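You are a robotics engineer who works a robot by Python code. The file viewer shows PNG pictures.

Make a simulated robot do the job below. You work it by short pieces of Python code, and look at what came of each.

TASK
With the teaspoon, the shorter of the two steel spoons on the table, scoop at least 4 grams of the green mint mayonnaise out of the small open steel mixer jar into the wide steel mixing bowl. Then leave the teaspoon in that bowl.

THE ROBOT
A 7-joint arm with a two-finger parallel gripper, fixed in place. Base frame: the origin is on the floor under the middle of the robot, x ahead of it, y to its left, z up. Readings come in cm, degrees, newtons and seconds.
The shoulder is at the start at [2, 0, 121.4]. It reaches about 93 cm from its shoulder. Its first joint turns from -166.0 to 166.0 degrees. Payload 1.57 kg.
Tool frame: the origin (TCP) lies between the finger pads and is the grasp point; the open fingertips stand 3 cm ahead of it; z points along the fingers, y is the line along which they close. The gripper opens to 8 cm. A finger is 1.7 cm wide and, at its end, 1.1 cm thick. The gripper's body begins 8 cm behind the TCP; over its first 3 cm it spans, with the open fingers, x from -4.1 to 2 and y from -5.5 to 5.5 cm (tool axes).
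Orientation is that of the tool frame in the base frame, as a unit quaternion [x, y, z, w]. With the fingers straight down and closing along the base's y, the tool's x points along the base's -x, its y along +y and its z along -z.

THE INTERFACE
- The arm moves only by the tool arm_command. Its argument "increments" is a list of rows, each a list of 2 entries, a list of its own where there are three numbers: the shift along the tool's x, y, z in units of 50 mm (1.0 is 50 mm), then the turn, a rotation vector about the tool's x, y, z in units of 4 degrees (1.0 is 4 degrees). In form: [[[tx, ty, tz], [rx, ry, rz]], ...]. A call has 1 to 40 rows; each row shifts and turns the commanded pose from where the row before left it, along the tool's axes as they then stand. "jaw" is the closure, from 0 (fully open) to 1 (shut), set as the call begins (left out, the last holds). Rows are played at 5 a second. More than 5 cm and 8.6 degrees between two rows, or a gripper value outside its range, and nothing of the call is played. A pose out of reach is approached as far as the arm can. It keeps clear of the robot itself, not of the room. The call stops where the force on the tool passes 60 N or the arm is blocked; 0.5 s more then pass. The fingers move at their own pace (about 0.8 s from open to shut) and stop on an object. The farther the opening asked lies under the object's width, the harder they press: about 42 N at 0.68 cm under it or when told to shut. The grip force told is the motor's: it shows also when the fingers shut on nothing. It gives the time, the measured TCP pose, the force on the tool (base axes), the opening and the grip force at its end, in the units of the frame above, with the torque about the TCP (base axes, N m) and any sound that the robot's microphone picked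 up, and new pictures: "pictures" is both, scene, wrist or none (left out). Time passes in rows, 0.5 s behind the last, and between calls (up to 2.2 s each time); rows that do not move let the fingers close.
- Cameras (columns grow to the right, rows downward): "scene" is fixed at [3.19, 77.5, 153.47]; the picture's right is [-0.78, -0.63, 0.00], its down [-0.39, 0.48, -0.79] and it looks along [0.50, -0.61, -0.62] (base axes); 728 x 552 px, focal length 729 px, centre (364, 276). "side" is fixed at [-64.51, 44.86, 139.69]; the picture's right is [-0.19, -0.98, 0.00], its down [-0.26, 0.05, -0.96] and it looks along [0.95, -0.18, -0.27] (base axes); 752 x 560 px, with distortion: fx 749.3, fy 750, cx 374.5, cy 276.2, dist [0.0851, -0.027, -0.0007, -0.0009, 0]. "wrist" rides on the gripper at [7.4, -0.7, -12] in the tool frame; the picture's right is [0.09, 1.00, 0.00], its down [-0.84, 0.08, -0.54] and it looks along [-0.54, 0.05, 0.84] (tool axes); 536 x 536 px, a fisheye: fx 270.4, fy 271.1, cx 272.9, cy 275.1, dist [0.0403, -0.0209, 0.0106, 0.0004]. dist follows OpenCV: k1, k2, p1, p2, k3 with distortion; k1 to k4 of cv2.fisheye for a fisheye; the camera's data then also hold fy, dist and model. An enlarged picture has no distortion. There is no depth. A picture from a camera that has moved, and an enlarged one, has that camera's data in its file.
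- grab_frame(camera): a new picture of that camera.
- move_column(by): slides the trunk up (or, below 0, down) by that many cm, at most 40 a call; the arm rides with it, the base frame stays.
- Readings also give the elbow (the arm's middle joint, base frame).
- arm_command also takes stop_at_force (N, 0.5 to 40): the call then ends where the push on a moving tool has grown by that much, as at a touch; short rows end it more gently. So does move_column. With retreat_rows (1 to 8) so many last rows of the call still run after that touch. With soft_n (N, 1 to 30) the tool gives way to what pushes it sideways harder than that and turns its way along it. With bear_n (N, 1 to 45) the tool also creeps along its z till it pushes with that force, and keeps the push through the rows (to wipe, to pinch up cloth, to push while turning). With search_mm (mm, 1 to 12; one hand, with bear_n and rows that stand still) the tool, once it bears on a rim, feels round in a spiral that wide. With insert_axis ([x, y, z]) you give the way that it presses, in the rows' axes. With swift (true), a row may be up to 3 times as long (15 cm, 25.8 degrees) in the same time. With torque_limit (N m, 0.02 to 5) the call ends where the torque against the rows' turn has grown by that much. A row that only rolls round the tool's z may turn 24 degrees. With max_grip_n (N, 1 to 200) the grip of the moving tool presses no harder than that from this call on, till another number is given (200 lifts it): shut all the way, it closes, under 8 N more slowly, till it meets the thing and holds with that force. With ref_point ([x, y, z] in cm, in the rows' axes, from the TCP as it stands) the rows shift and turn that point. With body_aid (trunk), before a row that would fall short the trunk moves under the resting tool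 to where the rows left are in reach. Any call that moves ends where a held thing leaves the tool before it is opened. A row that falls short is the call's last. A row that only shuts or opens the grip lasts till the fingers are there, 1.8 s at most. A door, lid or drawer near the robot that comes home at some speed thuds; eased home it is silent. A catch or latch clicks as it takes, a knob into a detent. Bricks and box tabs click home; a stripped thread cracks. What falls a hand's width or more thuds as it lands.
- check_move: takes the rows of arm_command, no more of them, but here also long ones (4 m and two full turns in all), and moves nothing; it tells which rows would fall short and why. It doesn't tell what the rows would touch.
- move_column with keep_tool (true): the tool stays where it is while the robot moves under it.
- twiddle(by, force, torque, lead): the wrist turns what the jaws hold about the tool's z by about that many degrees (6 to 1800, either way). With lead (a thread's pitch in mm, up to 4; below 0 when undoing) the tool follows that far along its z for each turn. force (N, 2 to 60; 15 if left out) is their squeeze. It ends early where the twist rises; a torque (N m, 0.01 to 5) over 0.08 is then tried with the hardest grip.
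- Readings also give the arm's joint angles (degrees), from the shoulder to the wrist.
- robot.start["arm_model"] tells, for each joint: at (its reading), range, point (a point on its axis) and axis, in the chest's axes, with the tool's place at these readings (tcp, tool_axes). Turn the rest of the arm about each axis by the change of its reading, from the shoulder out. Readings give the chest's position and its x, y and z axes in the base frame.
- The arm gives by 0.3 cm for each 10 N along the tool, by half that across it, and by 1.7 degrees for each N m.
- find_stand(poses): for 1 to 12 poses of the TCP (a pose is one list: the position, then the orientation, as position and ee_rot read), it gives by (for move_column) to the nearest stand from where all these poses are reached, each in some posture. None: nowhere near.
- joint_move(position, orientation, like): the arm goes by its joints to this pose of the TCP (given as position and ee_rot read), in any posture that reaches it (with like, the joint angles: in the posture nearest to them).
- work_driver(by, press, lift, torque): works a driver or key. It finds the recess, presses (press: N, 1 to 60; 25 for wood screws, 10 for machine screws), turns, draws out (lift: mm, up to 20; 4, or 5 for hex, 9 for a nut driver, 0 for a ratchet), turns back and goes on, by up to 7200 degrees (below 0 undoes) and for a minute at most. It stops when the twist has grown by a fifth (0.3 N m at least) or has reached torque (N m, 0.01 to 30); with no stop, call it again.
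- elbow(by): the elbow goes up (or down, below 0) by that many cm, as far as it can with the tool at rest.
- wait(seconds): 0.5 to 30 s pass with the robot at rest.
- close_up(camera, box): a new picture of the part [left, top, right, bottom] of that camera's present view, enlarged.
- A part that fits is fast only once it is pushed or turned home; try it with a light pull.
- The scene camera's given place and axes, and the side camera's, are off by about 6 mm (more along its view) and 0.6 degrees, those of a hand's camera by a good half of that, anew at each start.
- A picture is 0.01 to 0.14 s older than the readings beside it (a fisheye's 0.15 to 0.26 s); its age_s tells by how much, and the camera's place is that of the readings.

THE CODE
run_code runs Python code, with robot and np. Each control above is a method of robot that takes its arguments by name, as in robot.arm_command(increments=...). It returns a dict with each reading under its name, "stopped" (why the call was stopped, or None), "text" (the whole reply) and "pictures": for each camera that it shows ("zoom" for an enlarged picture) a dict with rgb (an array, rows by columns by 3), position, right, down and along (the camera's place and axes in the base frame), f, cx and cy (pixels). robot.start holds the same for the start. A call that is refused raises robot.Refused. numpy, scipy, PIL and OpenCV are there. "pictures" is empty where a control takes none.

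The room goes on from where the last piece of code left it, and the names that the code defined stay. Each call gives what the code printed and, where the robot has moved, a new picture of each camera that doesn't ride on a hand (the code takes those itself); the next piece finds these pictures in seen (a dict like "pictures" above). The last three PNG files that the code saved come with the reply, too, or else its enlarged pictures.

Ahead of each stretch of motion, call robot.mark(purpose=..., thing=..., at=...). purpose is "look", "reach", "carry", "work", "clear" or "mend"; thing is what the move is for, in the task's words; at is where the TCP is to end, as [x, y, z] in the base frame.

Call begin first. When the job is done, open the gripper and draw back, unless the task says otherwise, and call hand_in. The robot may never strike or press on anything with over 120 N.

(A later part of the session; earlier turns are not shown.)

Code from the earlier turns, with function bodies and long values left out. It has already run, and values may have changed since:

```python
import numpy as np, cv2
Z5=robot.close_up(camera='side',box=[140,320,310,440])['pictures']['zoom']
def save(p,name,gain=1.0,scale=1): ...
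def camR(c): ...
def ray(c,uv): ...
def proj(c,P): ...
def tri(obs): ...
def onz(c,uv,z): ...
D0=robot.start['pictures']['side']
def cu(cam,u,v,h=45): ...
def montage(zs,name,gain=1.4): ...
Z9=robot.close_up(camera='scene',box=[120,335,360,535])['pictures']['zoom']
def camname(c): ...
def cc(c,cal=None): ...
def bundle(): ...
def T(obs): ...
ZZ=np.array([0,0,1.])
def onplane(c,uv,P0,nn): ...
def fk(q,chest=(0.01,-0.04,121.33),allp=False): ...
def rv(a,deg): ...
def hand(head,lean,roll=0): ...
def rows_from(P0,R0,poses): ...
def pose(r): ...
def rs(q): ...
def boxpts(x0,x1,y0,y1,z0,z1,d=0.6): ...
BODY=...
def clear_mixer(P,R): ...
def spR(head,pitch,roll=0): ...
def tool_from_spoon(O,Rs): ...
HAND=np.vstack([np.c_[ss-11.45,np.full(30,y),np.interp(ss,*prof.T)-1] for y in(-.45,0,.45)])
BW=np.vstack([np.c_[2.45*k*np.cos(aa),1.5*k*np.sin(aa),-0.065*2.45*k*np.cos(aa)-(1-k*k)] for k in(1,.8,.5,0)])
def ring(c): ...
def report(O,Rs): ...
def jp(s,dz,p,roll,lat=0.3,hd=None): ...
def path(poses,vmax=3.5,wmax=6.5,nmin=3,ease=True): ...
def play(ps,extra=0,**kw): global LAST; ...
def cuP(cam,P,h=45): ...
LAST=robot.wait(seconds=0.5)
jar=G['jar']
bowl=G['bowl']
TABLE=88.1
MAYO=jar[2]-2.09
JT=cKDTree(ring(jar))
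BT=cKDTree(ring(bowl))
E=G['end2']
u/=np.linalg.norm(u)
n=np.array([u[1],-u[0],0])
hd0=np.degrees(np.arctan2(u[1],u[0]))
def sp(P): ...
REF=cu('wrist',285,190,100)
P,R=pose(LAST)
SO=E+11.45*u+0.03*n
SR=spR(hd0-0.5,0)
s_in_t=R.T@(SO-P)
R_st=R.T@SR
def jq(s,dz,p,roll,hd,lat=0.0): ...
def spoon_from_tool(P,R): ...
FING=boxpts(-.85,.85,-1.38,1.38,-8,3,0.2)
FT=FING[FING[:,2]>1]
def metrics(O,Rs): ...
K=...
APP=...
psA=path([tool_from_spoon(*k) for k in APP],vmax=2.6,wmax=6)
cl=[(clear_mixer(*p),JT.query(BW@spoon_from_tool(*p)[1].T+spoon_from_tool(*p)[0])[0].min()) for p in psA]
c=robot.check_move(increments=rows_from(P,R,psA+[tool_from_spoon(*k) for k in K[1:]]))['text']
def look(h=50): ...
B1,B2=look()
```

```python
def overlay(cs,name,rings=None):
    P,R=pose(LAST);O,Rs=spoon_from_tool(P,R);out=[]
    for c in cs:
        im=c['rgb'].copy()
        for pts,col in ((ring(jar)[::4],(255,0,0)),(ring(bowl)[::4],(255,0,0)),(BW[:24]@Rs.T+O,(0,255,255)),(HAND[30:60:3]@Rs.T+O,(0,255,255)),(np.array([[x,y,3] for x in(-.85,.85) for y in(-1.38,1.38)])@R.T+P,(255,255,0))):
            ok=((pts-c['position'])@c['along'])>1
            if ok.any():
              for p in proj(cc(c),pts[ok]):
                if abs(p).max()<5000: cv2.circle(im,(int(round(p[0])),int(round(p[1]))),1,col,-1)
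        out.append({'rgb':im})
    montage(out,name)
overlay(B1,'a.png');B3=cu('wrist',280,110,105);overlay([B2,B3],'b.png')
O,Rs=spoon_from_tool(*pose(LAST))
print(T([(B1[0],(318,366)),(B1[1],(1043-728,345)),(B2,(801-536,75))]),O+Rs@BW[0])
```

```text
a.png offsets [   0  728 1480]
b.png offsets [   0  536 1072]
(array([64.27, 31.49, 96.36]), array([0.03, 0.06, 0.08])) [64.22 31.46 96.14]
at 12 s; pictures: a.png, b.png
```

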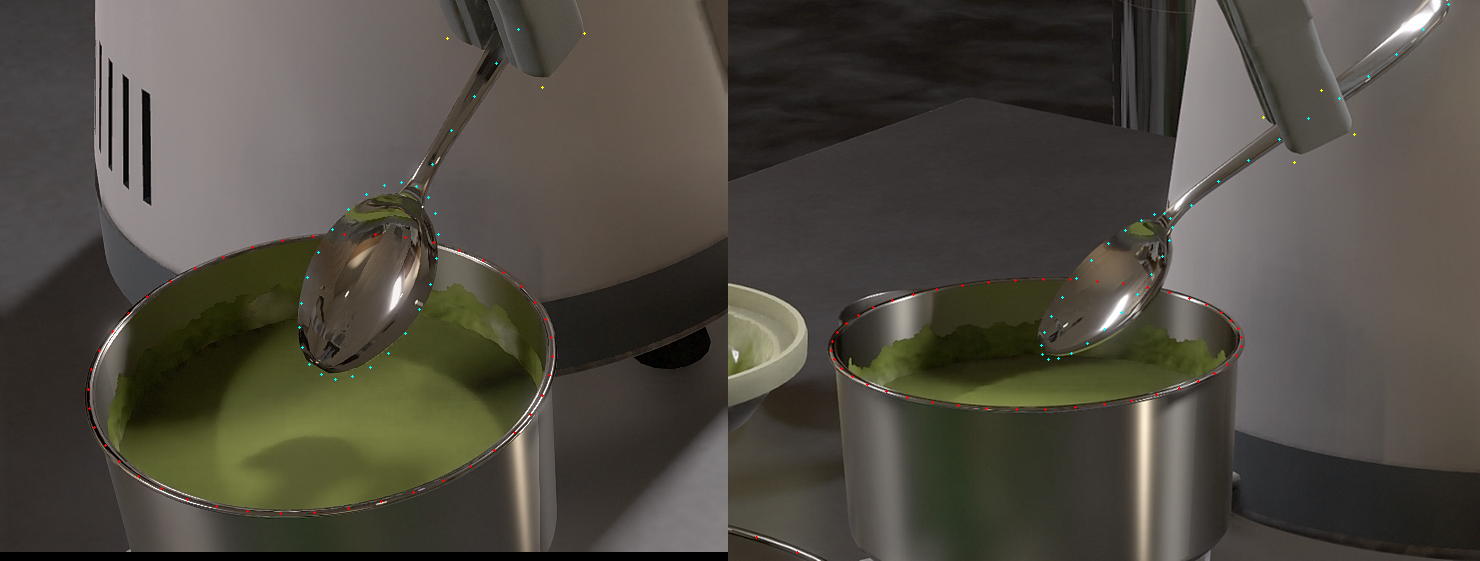

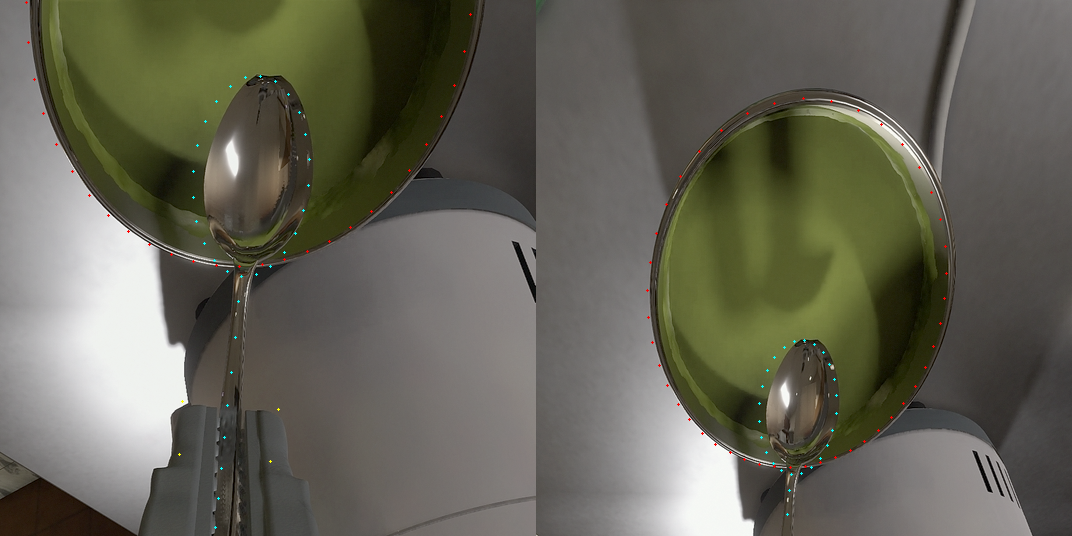

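```python
ps=path([pose(LAST)]+[tool_from_spoon(*k) for k in K[1:5]],vmax=0.9,wmax=3.5)
print(np.array([metrics(*spoon_from_tool(*p)) for p in ps]).T)
robot.mark(purpose='work',thing='green mint mayonnaise',at=[float(x) for x in ps[-1][0]])
r=play(ps,stop_at_force=4)
print(report(*spoon_from_tool(*pose(LAST))))
B1,B2=look()
```

```text
[[ 3.17  2.76  2.41  2.09  1.68  1.12  0.68  0.36  0.58  0.6 ]
 [ 3.47  3.29  2.97  2.54  2.03  2.29  3.19  3.85  4.27  4.4 ]
 [ 1.39  0.73 -0.09 -0.8  -1.44 -1.96 -2.3  -2.5  -2.56 -2.57]
 [66.3  66.39 66.51 66.57 66.67 66.94 67.19 67.3  67.32 67.31]]
t: 15.2
position: [63.41, 28.77, 99.64]
ee_rot: [0.72, 0.684, -0.021, 0.115]
force: [-0.8, -1.2, -0.2]
wrist_torque: [-0.04, 0.01, 0.0]
gripper_width: 0.57
grip_force: 32.2
joint angles: [-39.6, 70.2, -28.0, 45.5, 13.9, 66.4, 116.8]
elbow: [29.85, 20.94, 130.82]
joints allow a turn about the tool's z of: [60.0, -310.0]
trunk travel left (down, up): [-39.4, 8.6]
chest position: [0.0, -0.05, 121.33]
chest axes: [[1.0, 0.0, 0.0001], [0.0, 1.0, 0.0001], [-0.0001, -0.0001, 1.0]]
err [0.08 0.11 0.33] [ 0.32 -0.27  0.07]
reach 67.3 mixer 5.1 handle-rim 0.94 fing-rim 0.80 fing-mayo 1.86 bowl r 4.56 top 0.71 low -2.20
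a.png offsets [   0  728 1480]
b.png offsets [   0  536 1072 1608]
at 15 s; pictures: scene, side, a.png, b.png
```

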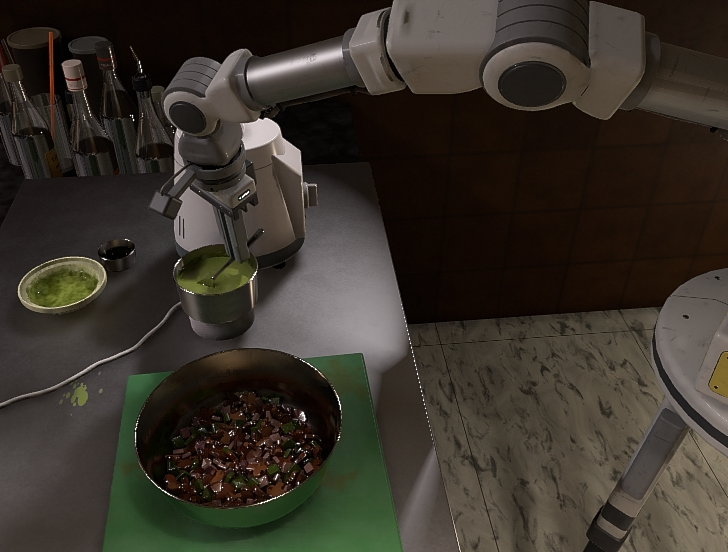

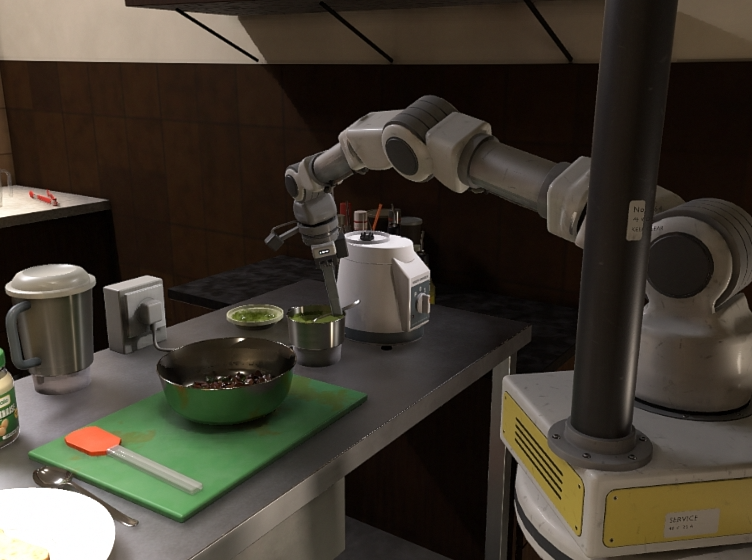

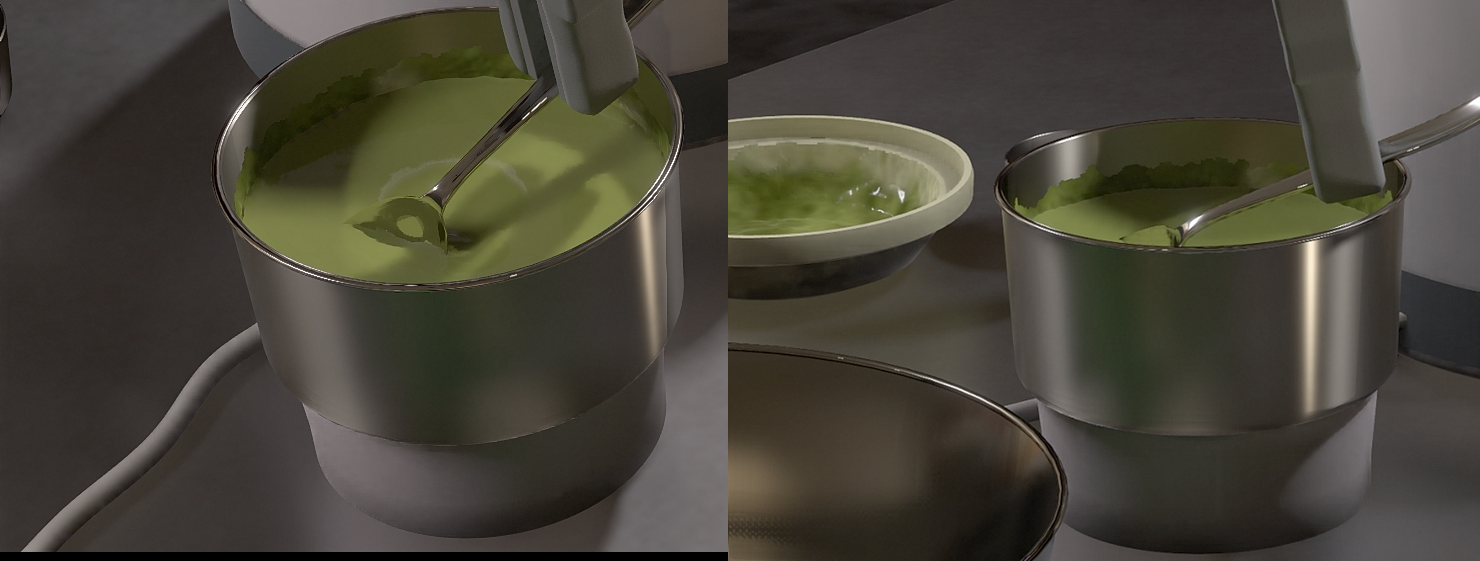

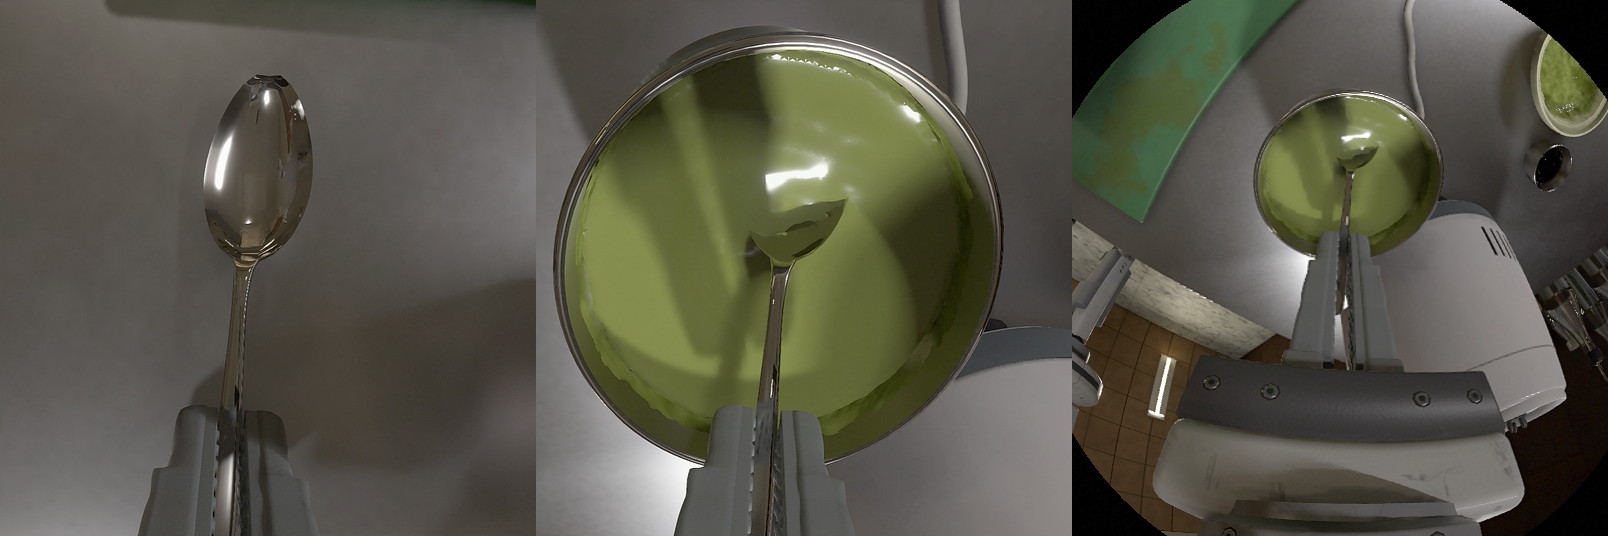

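```python
KU=[jq(2.38,.1,28,6,82,-.3),jq(2.3,1.3,20,3,77,-.3),jq(2.3,2.9,9,1,72,-.1),jq(2.4,5.0,-4,0,70,.4)]
ps=path([pose(LAST)]+[tool_from_spoon(*k) for k in KU],vmax=1.0,wmax=4.5)
print(np.array([metrics(*spoon_from_tool(*p)) for p in ps]).T)
robot.mark(purpose='work',thing='green mint mayonnaise',at=[float(x) for x in ps[-1][0]])
r=play(ps,stop_at_force=4)
print(report(*spoon_from_tool(*pose(LAST))))
B1,B2=look(45)
```

```text
[[ 0.75  0.66  0.61  0.64  0.71  0.78  0.85  0.94  1.06  1.2   1.3   1.34]
 [ 4.55  4.51  4.49  4.51  4.56  4.61  4.65  4.72  4.79  4.84  4.86  4.87]
 [-2.07 -1.69 -1.1  -0.49  0.12  0.73  1.37  2.06  2.71  3.39  3.85  4.  ]
 [67.26 67.15 66.83 66.35 65.66 64.71 63.6  62.42 61.23 60.07 59.33 59.08]]
t: 18.0
position: [61.65, 26.47, 100.82]
ee_rot: [0.794, 0.566, 0.183, -0.126]
force: [-0.5, 0.4, 0.4]
wrist_torque: [-0.01, 0.01, 0.01]
gripper_width: 0.57
grip_force: 31.8
joint angles: [-21.0, 53.0, -6.6, 77.2, 40.6, 40.8, 97.7]
elbow: [31.01, 10.74, 140.22]
joints allow a turn about the tool's z of: [80.0, -330.0]
trunk travel left (down, up): [-39.4, 8.6]
chest position: [0.0, -0.06, 121.33]
chest axes: [[1.0, 0.0, 0.0002], [0.0, 1.0, 0.0002], [-0.0002, -0.0002, 1.0]]
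err [-0.1  -0.11 -0.19] [-0.26 -0.17  0.01]
reach 58.9 mixer 4.4 handle-rim 1.44 fing-rim 1.14 fing-mayo 3.23 bowl r 4.74 top 4.79 low 3.78
a.png offsets [   0  728 1480]
b.png offsets [   0  536 1072 1608]
at 18 s; pictures: scene, side, a.png, b.png
```

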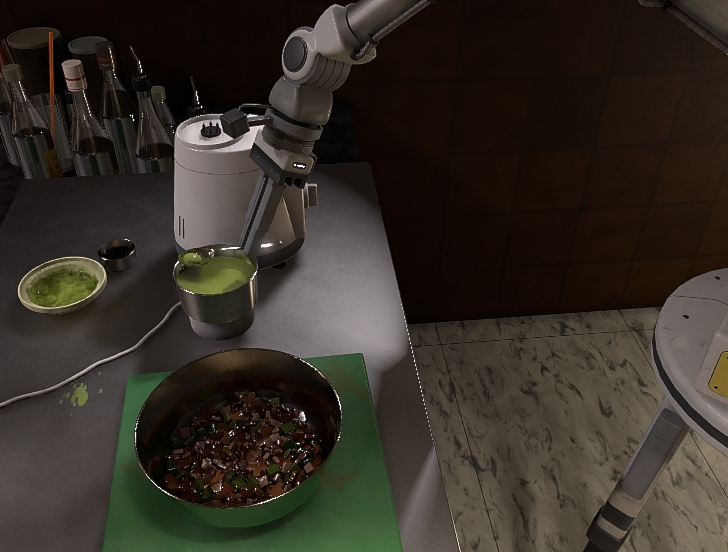

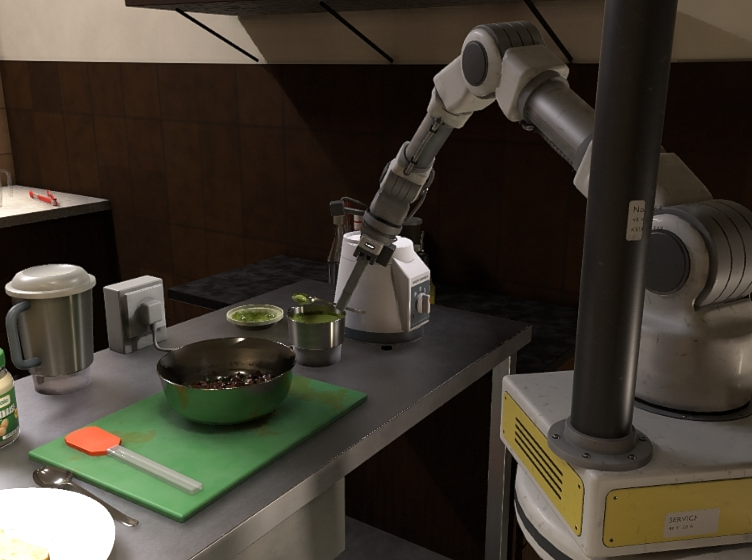

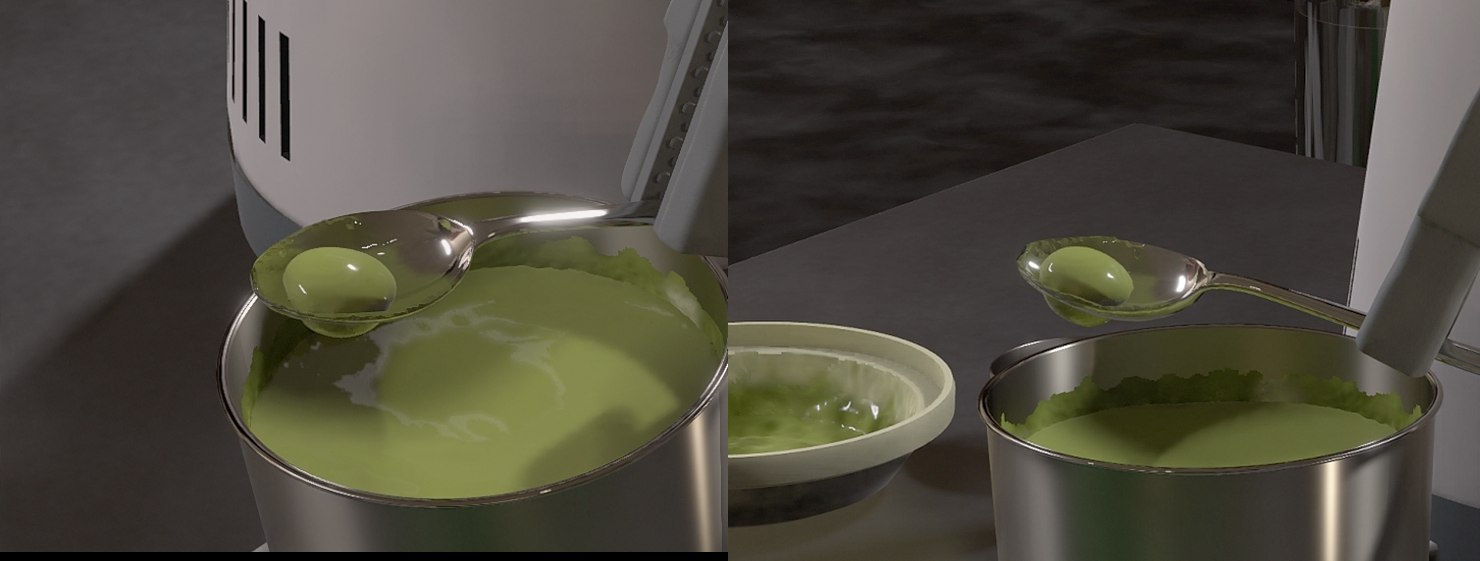

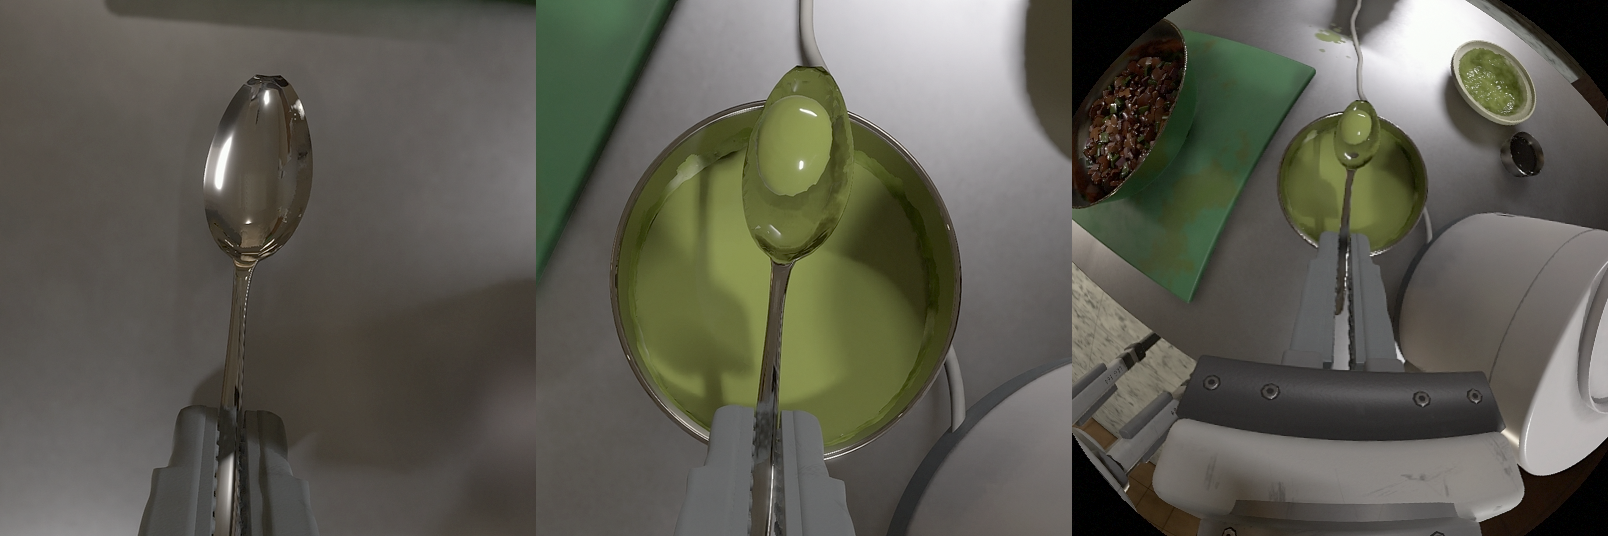

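```python
overlay(B1,'a.png')
O,Rs=spoon_from_tool(*pose(LAST))
D1=[cuP('scene',O,22),cuP('side',O,16),cuP('wrist',O,45)];montage(D1[:2],'b.png');save(D1[2],'c.png',1.4)
t=T([(B1[0],(253,278)),(B1[1],(1021-728,257)),(B2,(809-536,66))]);print(t,Rs.T@(t[0]-O))
for c in D1: print('px per cm',c['f']/((O-c['position'])@c['along']))
```

```text
a.png offsets [   0  728 1480]
b.png offsets [   0  728 1480]
(array([65.29, 35.9 , 99.91]), array([0.1 , 0.16, 0.15])) [ 2.26 -0.3   0.47]
px per cm 99.57284766118188
px per cm 88.05476496217604
px per cm 83.42881432055343
at 18 s; pictures: a.png, b.png, c.png
```

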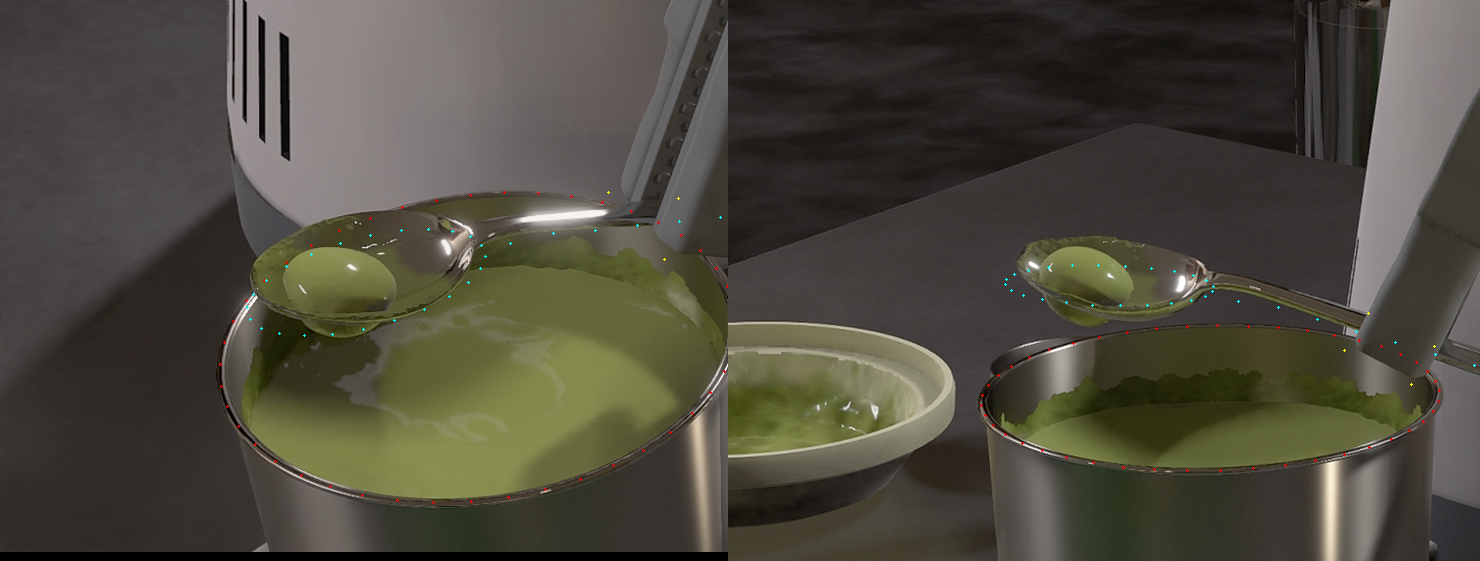

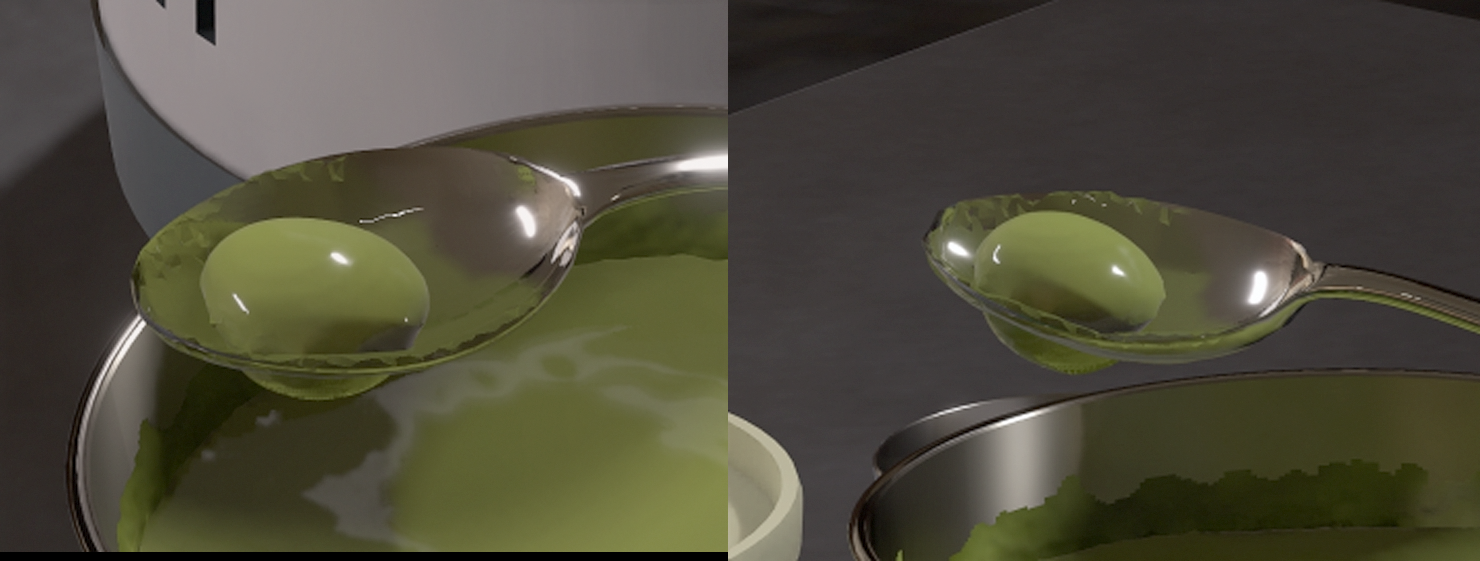

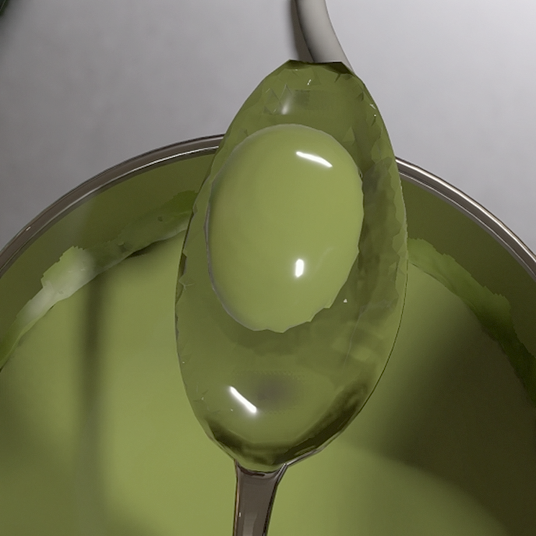

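```python
gp=np.array([-0.4,0,2.8])
def regrip(dp,dy=0):
    global s_in_t,R_st
    Q=R_st@rv([0,0,1],dy)@rv([0,1,0],-dp)@R_st.T
    s_in_t=gp+Q@(s_in_t-gp);R_st=Q@R_st
regrip(3.2,-1.2)
print('big jar',onz(cc(D0),(62,383),TABLE),'mayo jar',onz(cc(D0),(-8,437),TABLE))
bj=onz(cc(D0),(62,383),TABLE);mj=onz(cc(D0),(-8,437),TABLE)
print(onplane(D0,(50,272),bj,np.array([1,.2,0])),onplane(D0,(-15,352),mj,np.array([1,.2,0])))
for c,uv in ((Z9,(400,160)),(Z9,(530,210)),(Z9,(190,290)),(Z5,(520,242)),(Z5,(435,248)),(Z5,(300,268))):
    print(uv,[(z,round(float(np.linalg.norm(onz(cc(c),uv,z)[:2]-bowl[:2])),1)) for z in (90,91,92,93)])
def bq(x,y,z,hd,p,roll=0): return np.array([bowl[0]+x,bowl[1]+y,z]),spR(hd,p,roll)
def bclear(P,R):
    O,Rs=spoon_from_tool(P,R);X=np.vstack([HAND@Rs.T+O,BW@Rs.T+O,FING[::7]@R.T+P,BODY@R.T+P])
    return BT.query(X)[0].min(),JT.query(X)[0].min(),clear_mixer(P,R),(BW@Rs.T+O)[:,2].min()
CAR=[(np.array([59,37.6,101.5]),spR(78,-4)),bq(6.5,-4.2,101.5,95,-4),bq(1.5,-1,100.3,105,6),bq(0,0.3,97.8,113,45),bq(0,1,96.3,120,85)]
ps=path([pose(LAST)]+[tool_from_spoon(*k) for k in CAR],vmax=2.6,wmax=7)
print(len(ps));print(np.array([bclear(*p) for p in ps]).T);print('wrist',ps[-1][0]-22.5*ps[-1][1][:,2])
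print(robot.check_move(increments=rows_from(*pose(LAST),ps))['text'])
```

```text
big jar [60.52 74.46 88.1 ] mayo jar [42.58 80.04 88.1 ]
[ 60.54  74.37 107.23] [ 42.69  79.5  100.87]
(400, 160) [(90, 10.0), (91, 9.1), (92, 8.2), (93, 7.2)]
(530, 210) [(90, 8.9), (91, 8.3), (92, 7.7), (93, 7.2)]
(190, 290) [(90, 8.5), (91, 7.9), (92, 7.4), (93, 7.0)]
(520, 242) [(90, 12.8), (91, 10.6), (92, 8.4), (93, 6.5)]
(435, 248) [(90, 12.0), (91, 9.6), (92, 7.2), (93, 4.9)]
(300, 268) [(90, 11.4), (91, 9.1), (92, 6.9), (93, 4.8)]
25
[[ 13.52  12.8   11.63  10.03   7.87   5.57   3.95   3.78   3.73   3.36
    3.55   4.07   4.79   5.58   6.32   7.     7.65   8.31   8.46   8.23
    7.44   7.01   6.8    6.69   6.66]
 [  1.5    1.85   2.46   3.22   3.8    4.69   6.11   7.64   9.24  11.07
   12.02  12.69  13.35  14.04  14.8   15.6   16.47  17.34  18.21  19.11
   19.86  20.28  20.33  20.36  20.37]
 [  4.53   5.07   5.95   7.14   8.72  10.61  12.59  14.6   16.85  19.97
   22.24  23.98  25.66  27.33  28.68  29.15  29.76  30.43  31.14  31.9
   32.64  33.24  33.69  33.97  34.06]
 [ 98.8   99.13  99.65 100.25 100.5  100.5  100.5  100.5  100.35  99.68
   99.05  98.44  97.9   97.39  96.85  96.25  95.63  95.11  94.68  94.34
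   94.11  93.97  93.9   93.86  93.85]]
wrist [ 32.4   67.47 113.09]
would fall short: row 20, 21, 22, 23, 24 (row 20: the arm is stretched; short by 0.6 cm and 4.0 degrees; no clear posture reaches the last pose from here; it does with the tool turned by [23.0, 4.0, 19.0] degrees about the base axes; with body_aid the robot looks for a place from which the rows are in reach)
at 18 s; pictures: scene, side
```

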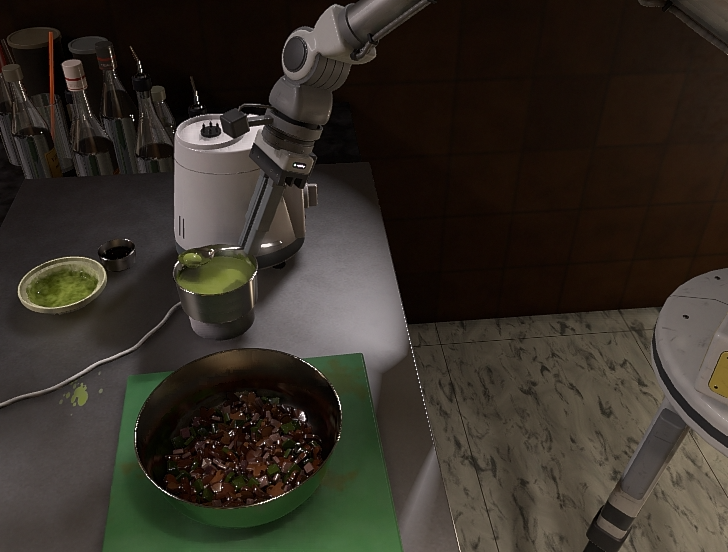

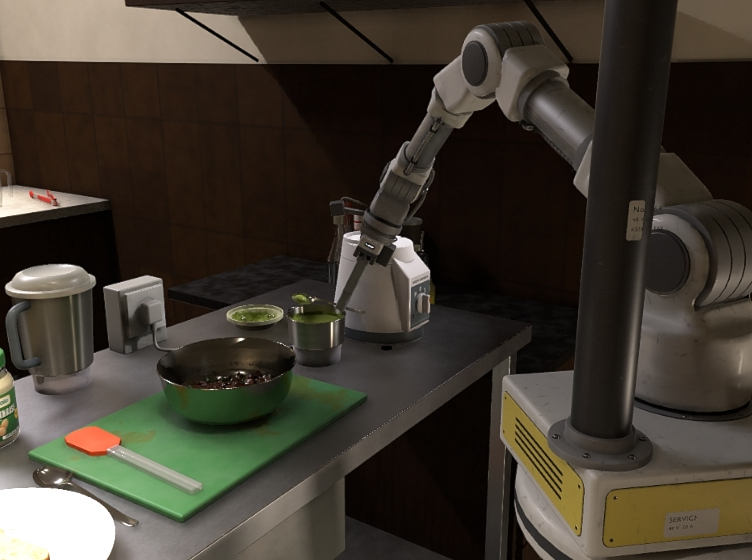

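```python
def bt(x,y,z,hd,th,dr=158):
    return np.array([bowl[0]+x,bowl[1]+y,z]),rv(rv(ZZ,dr)[:,1],th)@spR(hd,-4)
CAR=[(np.array([59,37.6,101.5]),spR(80,-4)),bt(6.5,-4.2,101.5,102,0),bt(1.5,-1,100.3,115,8),bt(0,0,97.6,120,48),bt(0,0,96.3,120,90)]
ps=path([pose(LAST)]+[tool_from_spoon(*k) for k in CAR],vmax=2.6,wmax=7)
print(len(ps));print(np.array([bclear(*p) for p in ps]).T);print('wrist',ps[-1][0]-22.5*ps[-1][1][:,2])
ex=tool_from_spoon(*bt(0,0,96.5,120,105));print(bclear(*ex))
print(robot.check_move(increments=rows_from(*pose(LAST),ps+[ex]))['text'])
rr_=np.array(rows_from(*pose(LAST),ps));print(np.linalg.norm(rr_[:,0],axis=1)*5,np.linalg.norm(rr_[:,1],axis=1)*4)
```

```text
25
[[ 13.51  12.77  11.55   9.85   7.55   5.14   3.69   3.96   3.47   2.81
    2.81   3.06   3.47   3.96   4.46   4.94   5.38   5.8    6.06   6.25
    6.3    5.85   5.41   5.17   5.09]
 [  1.51   1.87   2.5    3.25   3.74   4.54   5.73   6.85   8.15   9.51
   10.39  11.06  11.67  12.3   13.    13.81  14.7   15.63  16.56  17.41
   18.15  18.74  19.12  19.34  19.42]
 [  4.52   5.04   5.84   6.93   8.39  10.09  11.9   13.94  16.58  19.5
   21.55  23.4   25.15  26.94  28.16  28.59  29.14  29.67  30.12  30.6
   31.07  31.44  31.72  31.9   31.95]
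 [ 98.8   99.15  99.7  100.3  100.49 100.46 100.48 100.5  100.19  99.51
   99.02  98.49  97.89  97.32  96.74  96.19  95.66  95.2   94.82  94.52
   94.32  94.22  94.18  94.17  94.16]]
wrist [ 18.72  46.48 109.46]
(np.float64(3.8930417760197904), np.float64(19.757100555715308), np.float64(33.318498125293296), np.float64(94.43289948719452))
would fall short: row 26 (row 26: joint 6, 7 at its end (1 is at the shoulder); short by 1.2 cm and 11.0 degrees; another posture of the arm reaches the last pose; with body_aid the robot looks for a place from which the rows are in reach)
[0.26 0.8  1.32 1.78 2.17 2.52 2.57 2.51 2.63 2.41 1.26 0.9  0.73 0.63
 0.6  0.63 0.71 0.73 0.73 0.74 0.68 0.53 0.38 0.23 0.08] [0.47 1.45 2.49 3.64 5.   6.48 6.91 6.57 6.95 7.17 5.22 5.89 6.93 7.6
 7.78 7.41 6.79 6.76 6.78 6.79 6.12 4.77 3.41 2.05 0.68]
at 18 s; pictures: scene, side
```

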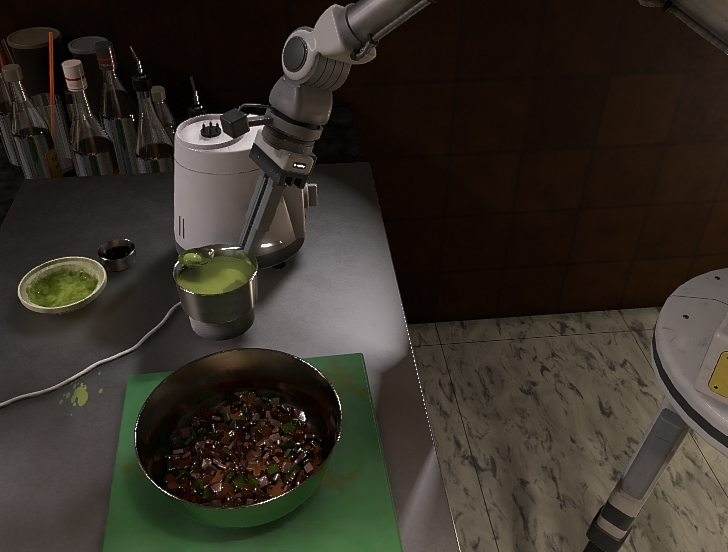

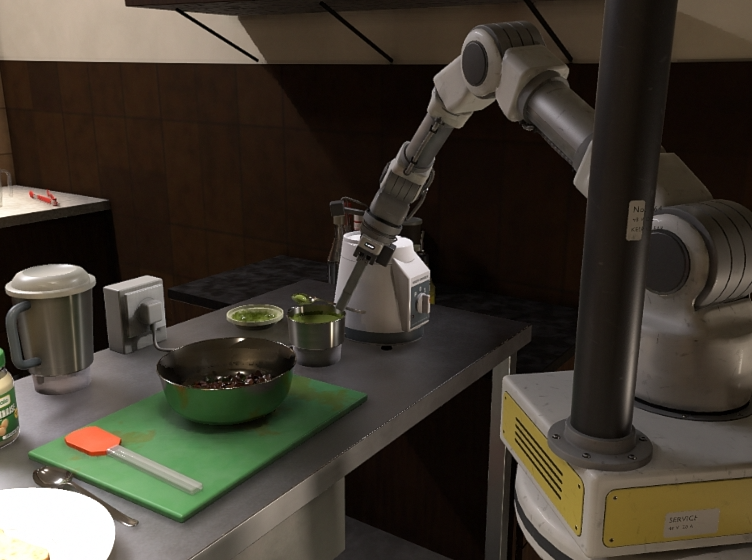

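```python
for hd,dr in ((120,150),(130,150),(135,160),(140,150),(125,175),(140,175)):
    CAR=[(np.array([59,37.6,101.5]),spR(82,-4)),bt(6.5,-4.2,101.5,hd-20,0,dr),bt(1.5,-1,100.3,hd-5,8,dr),bt(0,0,97.6,hd,48,dr),bt(0,0,96.3,hd,90,dr),bt(0,0,96.6,hd,115,dr)]
    ps=path([pose(LAST)]+[tool_from_spoon(*k) for k in CAR],vmax=2.6,wmax=7,ease=False)
    print(hd,dr,len(ps),robot.check_move(increments=rows_from(*pose(LAST),ps))['text'][:150])
```

```text
120 150 24 every row is in reach
130 150 24 every row is in reach
135 160 25 every row is in reach
140 150 26 every row is in reach
125 175 24 every row is in reach
140 175 26 every row is in reach
at 18 s; pictures: scene, side
```

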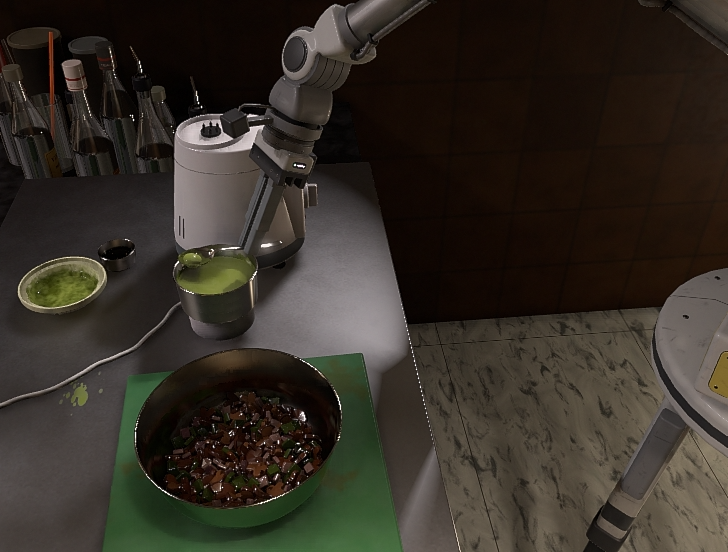

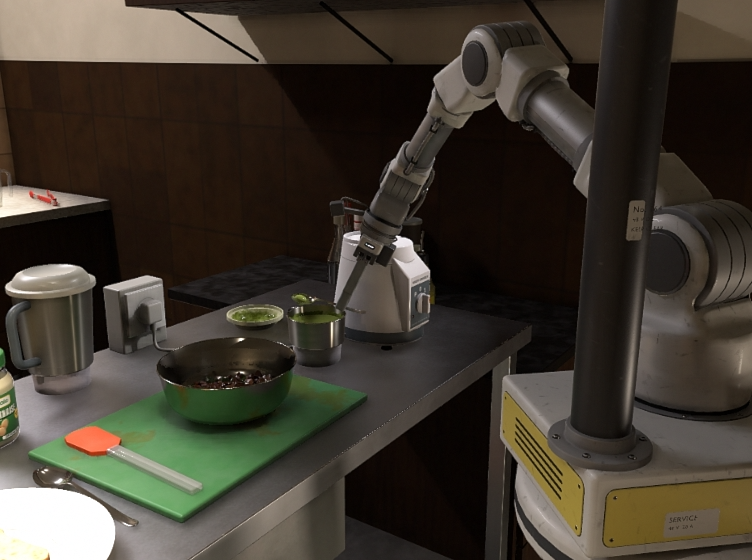

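```python
HB,DR=130,155
CAR=[(np.array([59,37.6,101.5]),spR(82,-4)),bt(6.5,-4.2,101.7,108,0,DR),bt(1.5,-1,100.6,124,7,DR),bt(0,0,97.8,HB,46,DR),bt(0,0,96.5,HB,85,DR)]
ps=path([pose(LAST)]+[tool_from_spoon(*k) for k in CAR],vmax=2.6,wmax=6.8)
cl=np.array([bclear(*p) for p in ps]);print(len(ps),cl.min(0))
c=robot.check_move(increments=rows_from(*pose(LAST),ps))['text'];print(c);assert 'every row' in c and cl[:,0].min()>2
robot.mark(purpose='carry',thing='green mint mayonnaise',at=[float(x) for x in ps[-1][0]])
r=play(ps)
B1,B2=look(55)
```

```text
26 [ 3.14  1.5   4.51 94.2 ]
every row is in reach
t: 24.2
position: [41.1, 44.66, 103.72]
ee_rot: [0.293, 0.795, 0.048, 0.528]
force: [-0.4, 0.2, -0.3]
wrist_torque: [0.01, -0.02, 0.05]
gripper_width: 0.57
grip_force: 32.3
joint angles: [-102.2, 69.5, -52.3, 90.4, -27.7, 37.0, 140.1]
elbow: [-2.84, 34.4, 131.74]
joints allow a turn about the tool's z of: [0.0, -340.0]
trunk travel left (down, up): [-39.4, 8.6]
chest position: [-0.1, 0.09, 121.16]
chest axes: [[1.0, 0.0, 0.0], [0.0, 1.0, 0.0], [0.0, 0.0, 1.0]]
err [ 0.2  -0.07  0.05] [-0.01  0.28  0.3 ]
a.png offsets [   0  728 1480]
b.png offsets [   0  536 1072 1608]
at 25 s; pictures: scene, side, a.png, b.png
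```

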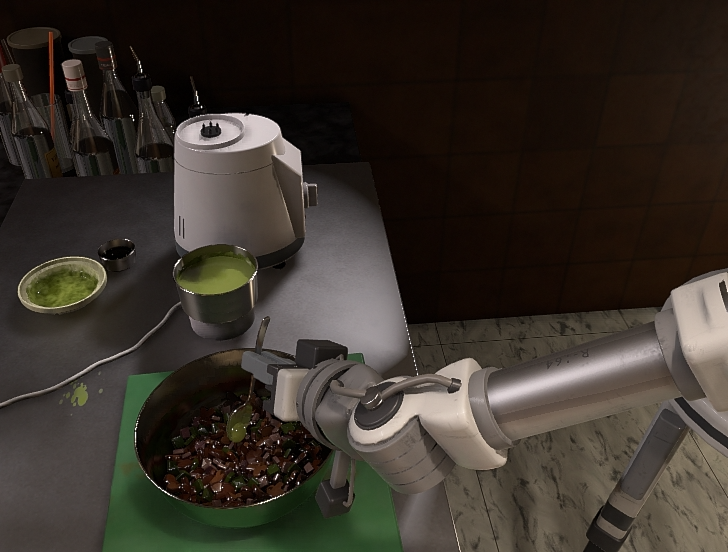

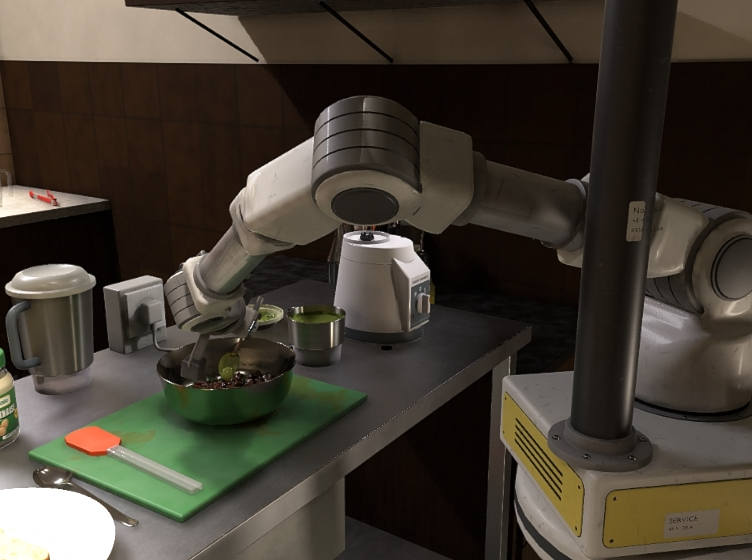

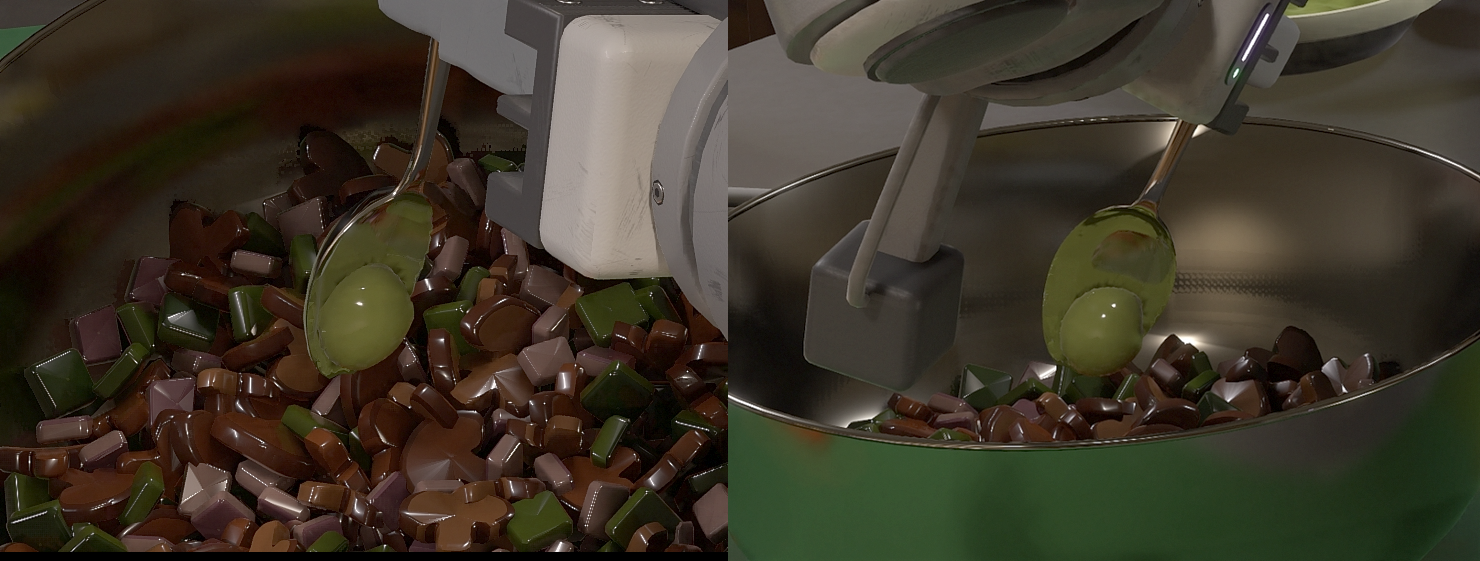

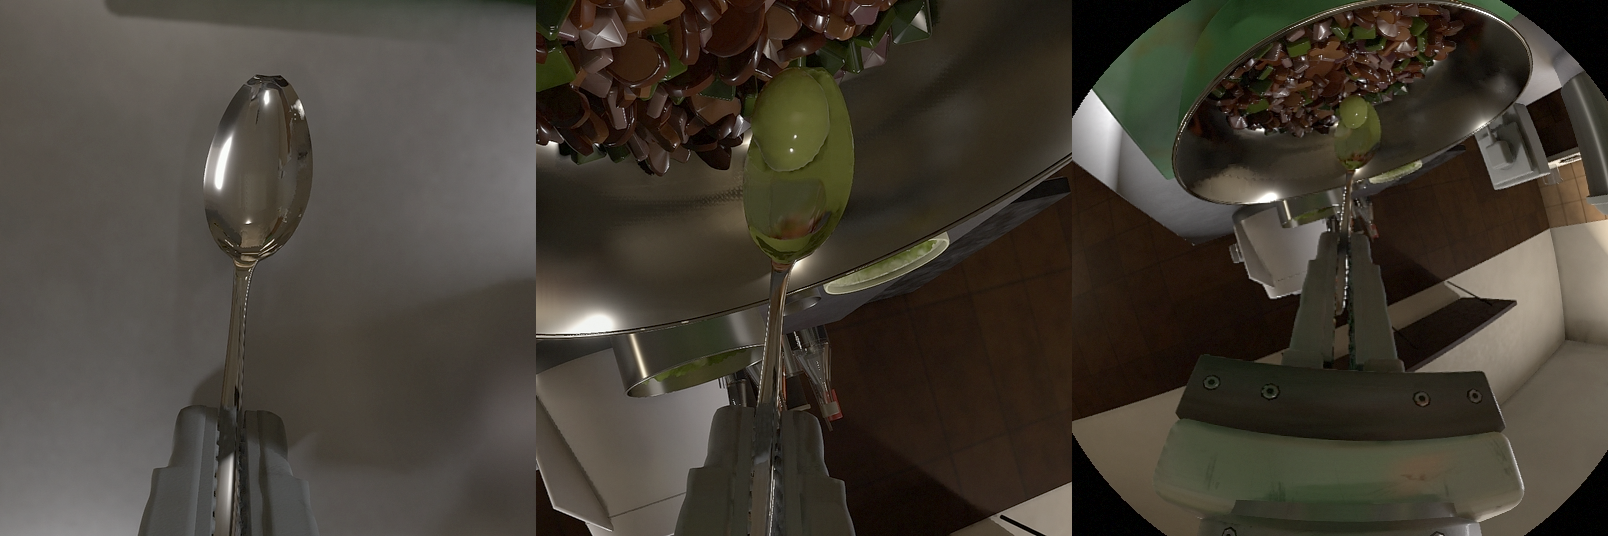

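```python
Bprev=B1+[B2]
robot.mark(purpose='work',thing='green mint mayonnaise',at=LAST['position'])
LAST=robot.wait(seconds=1.5);print(LAST['text'])
B1,B2=look(55)
```

```text
t: 26.3
position: [41.1, 44.66, 103.74]
ee_rot: [0.292, 0.795, 0.048, 0.529]
force: [-0.5, 0.2, -0.3]
mean force: [0.12, 0.11, -0.2]
wrist_torque: [-0.02, 0.01, 0.0]
gripper_width: 0.57
grip_force: 31.9
joint angles: [-102.2, 69.4, -52.3, 90.5, -27.6, 37.0, 140.0]
elbow: [-2.84, 34.4, 131.74]
trunk travel left (down, up): [-39.4, 8.6]
chest position: [-0.1, 0.09, 121.16]
chest axes: [[1.0, 0.0, 0.0], [0.0, 1.0, 0.0], [0.0, 0.0, 1.0]]
a.png offsets [   0  728 1480]
b.png offsets [   0  536 1072 1608]
at 27 s; pictures: scene, side, a.png, b.png
```

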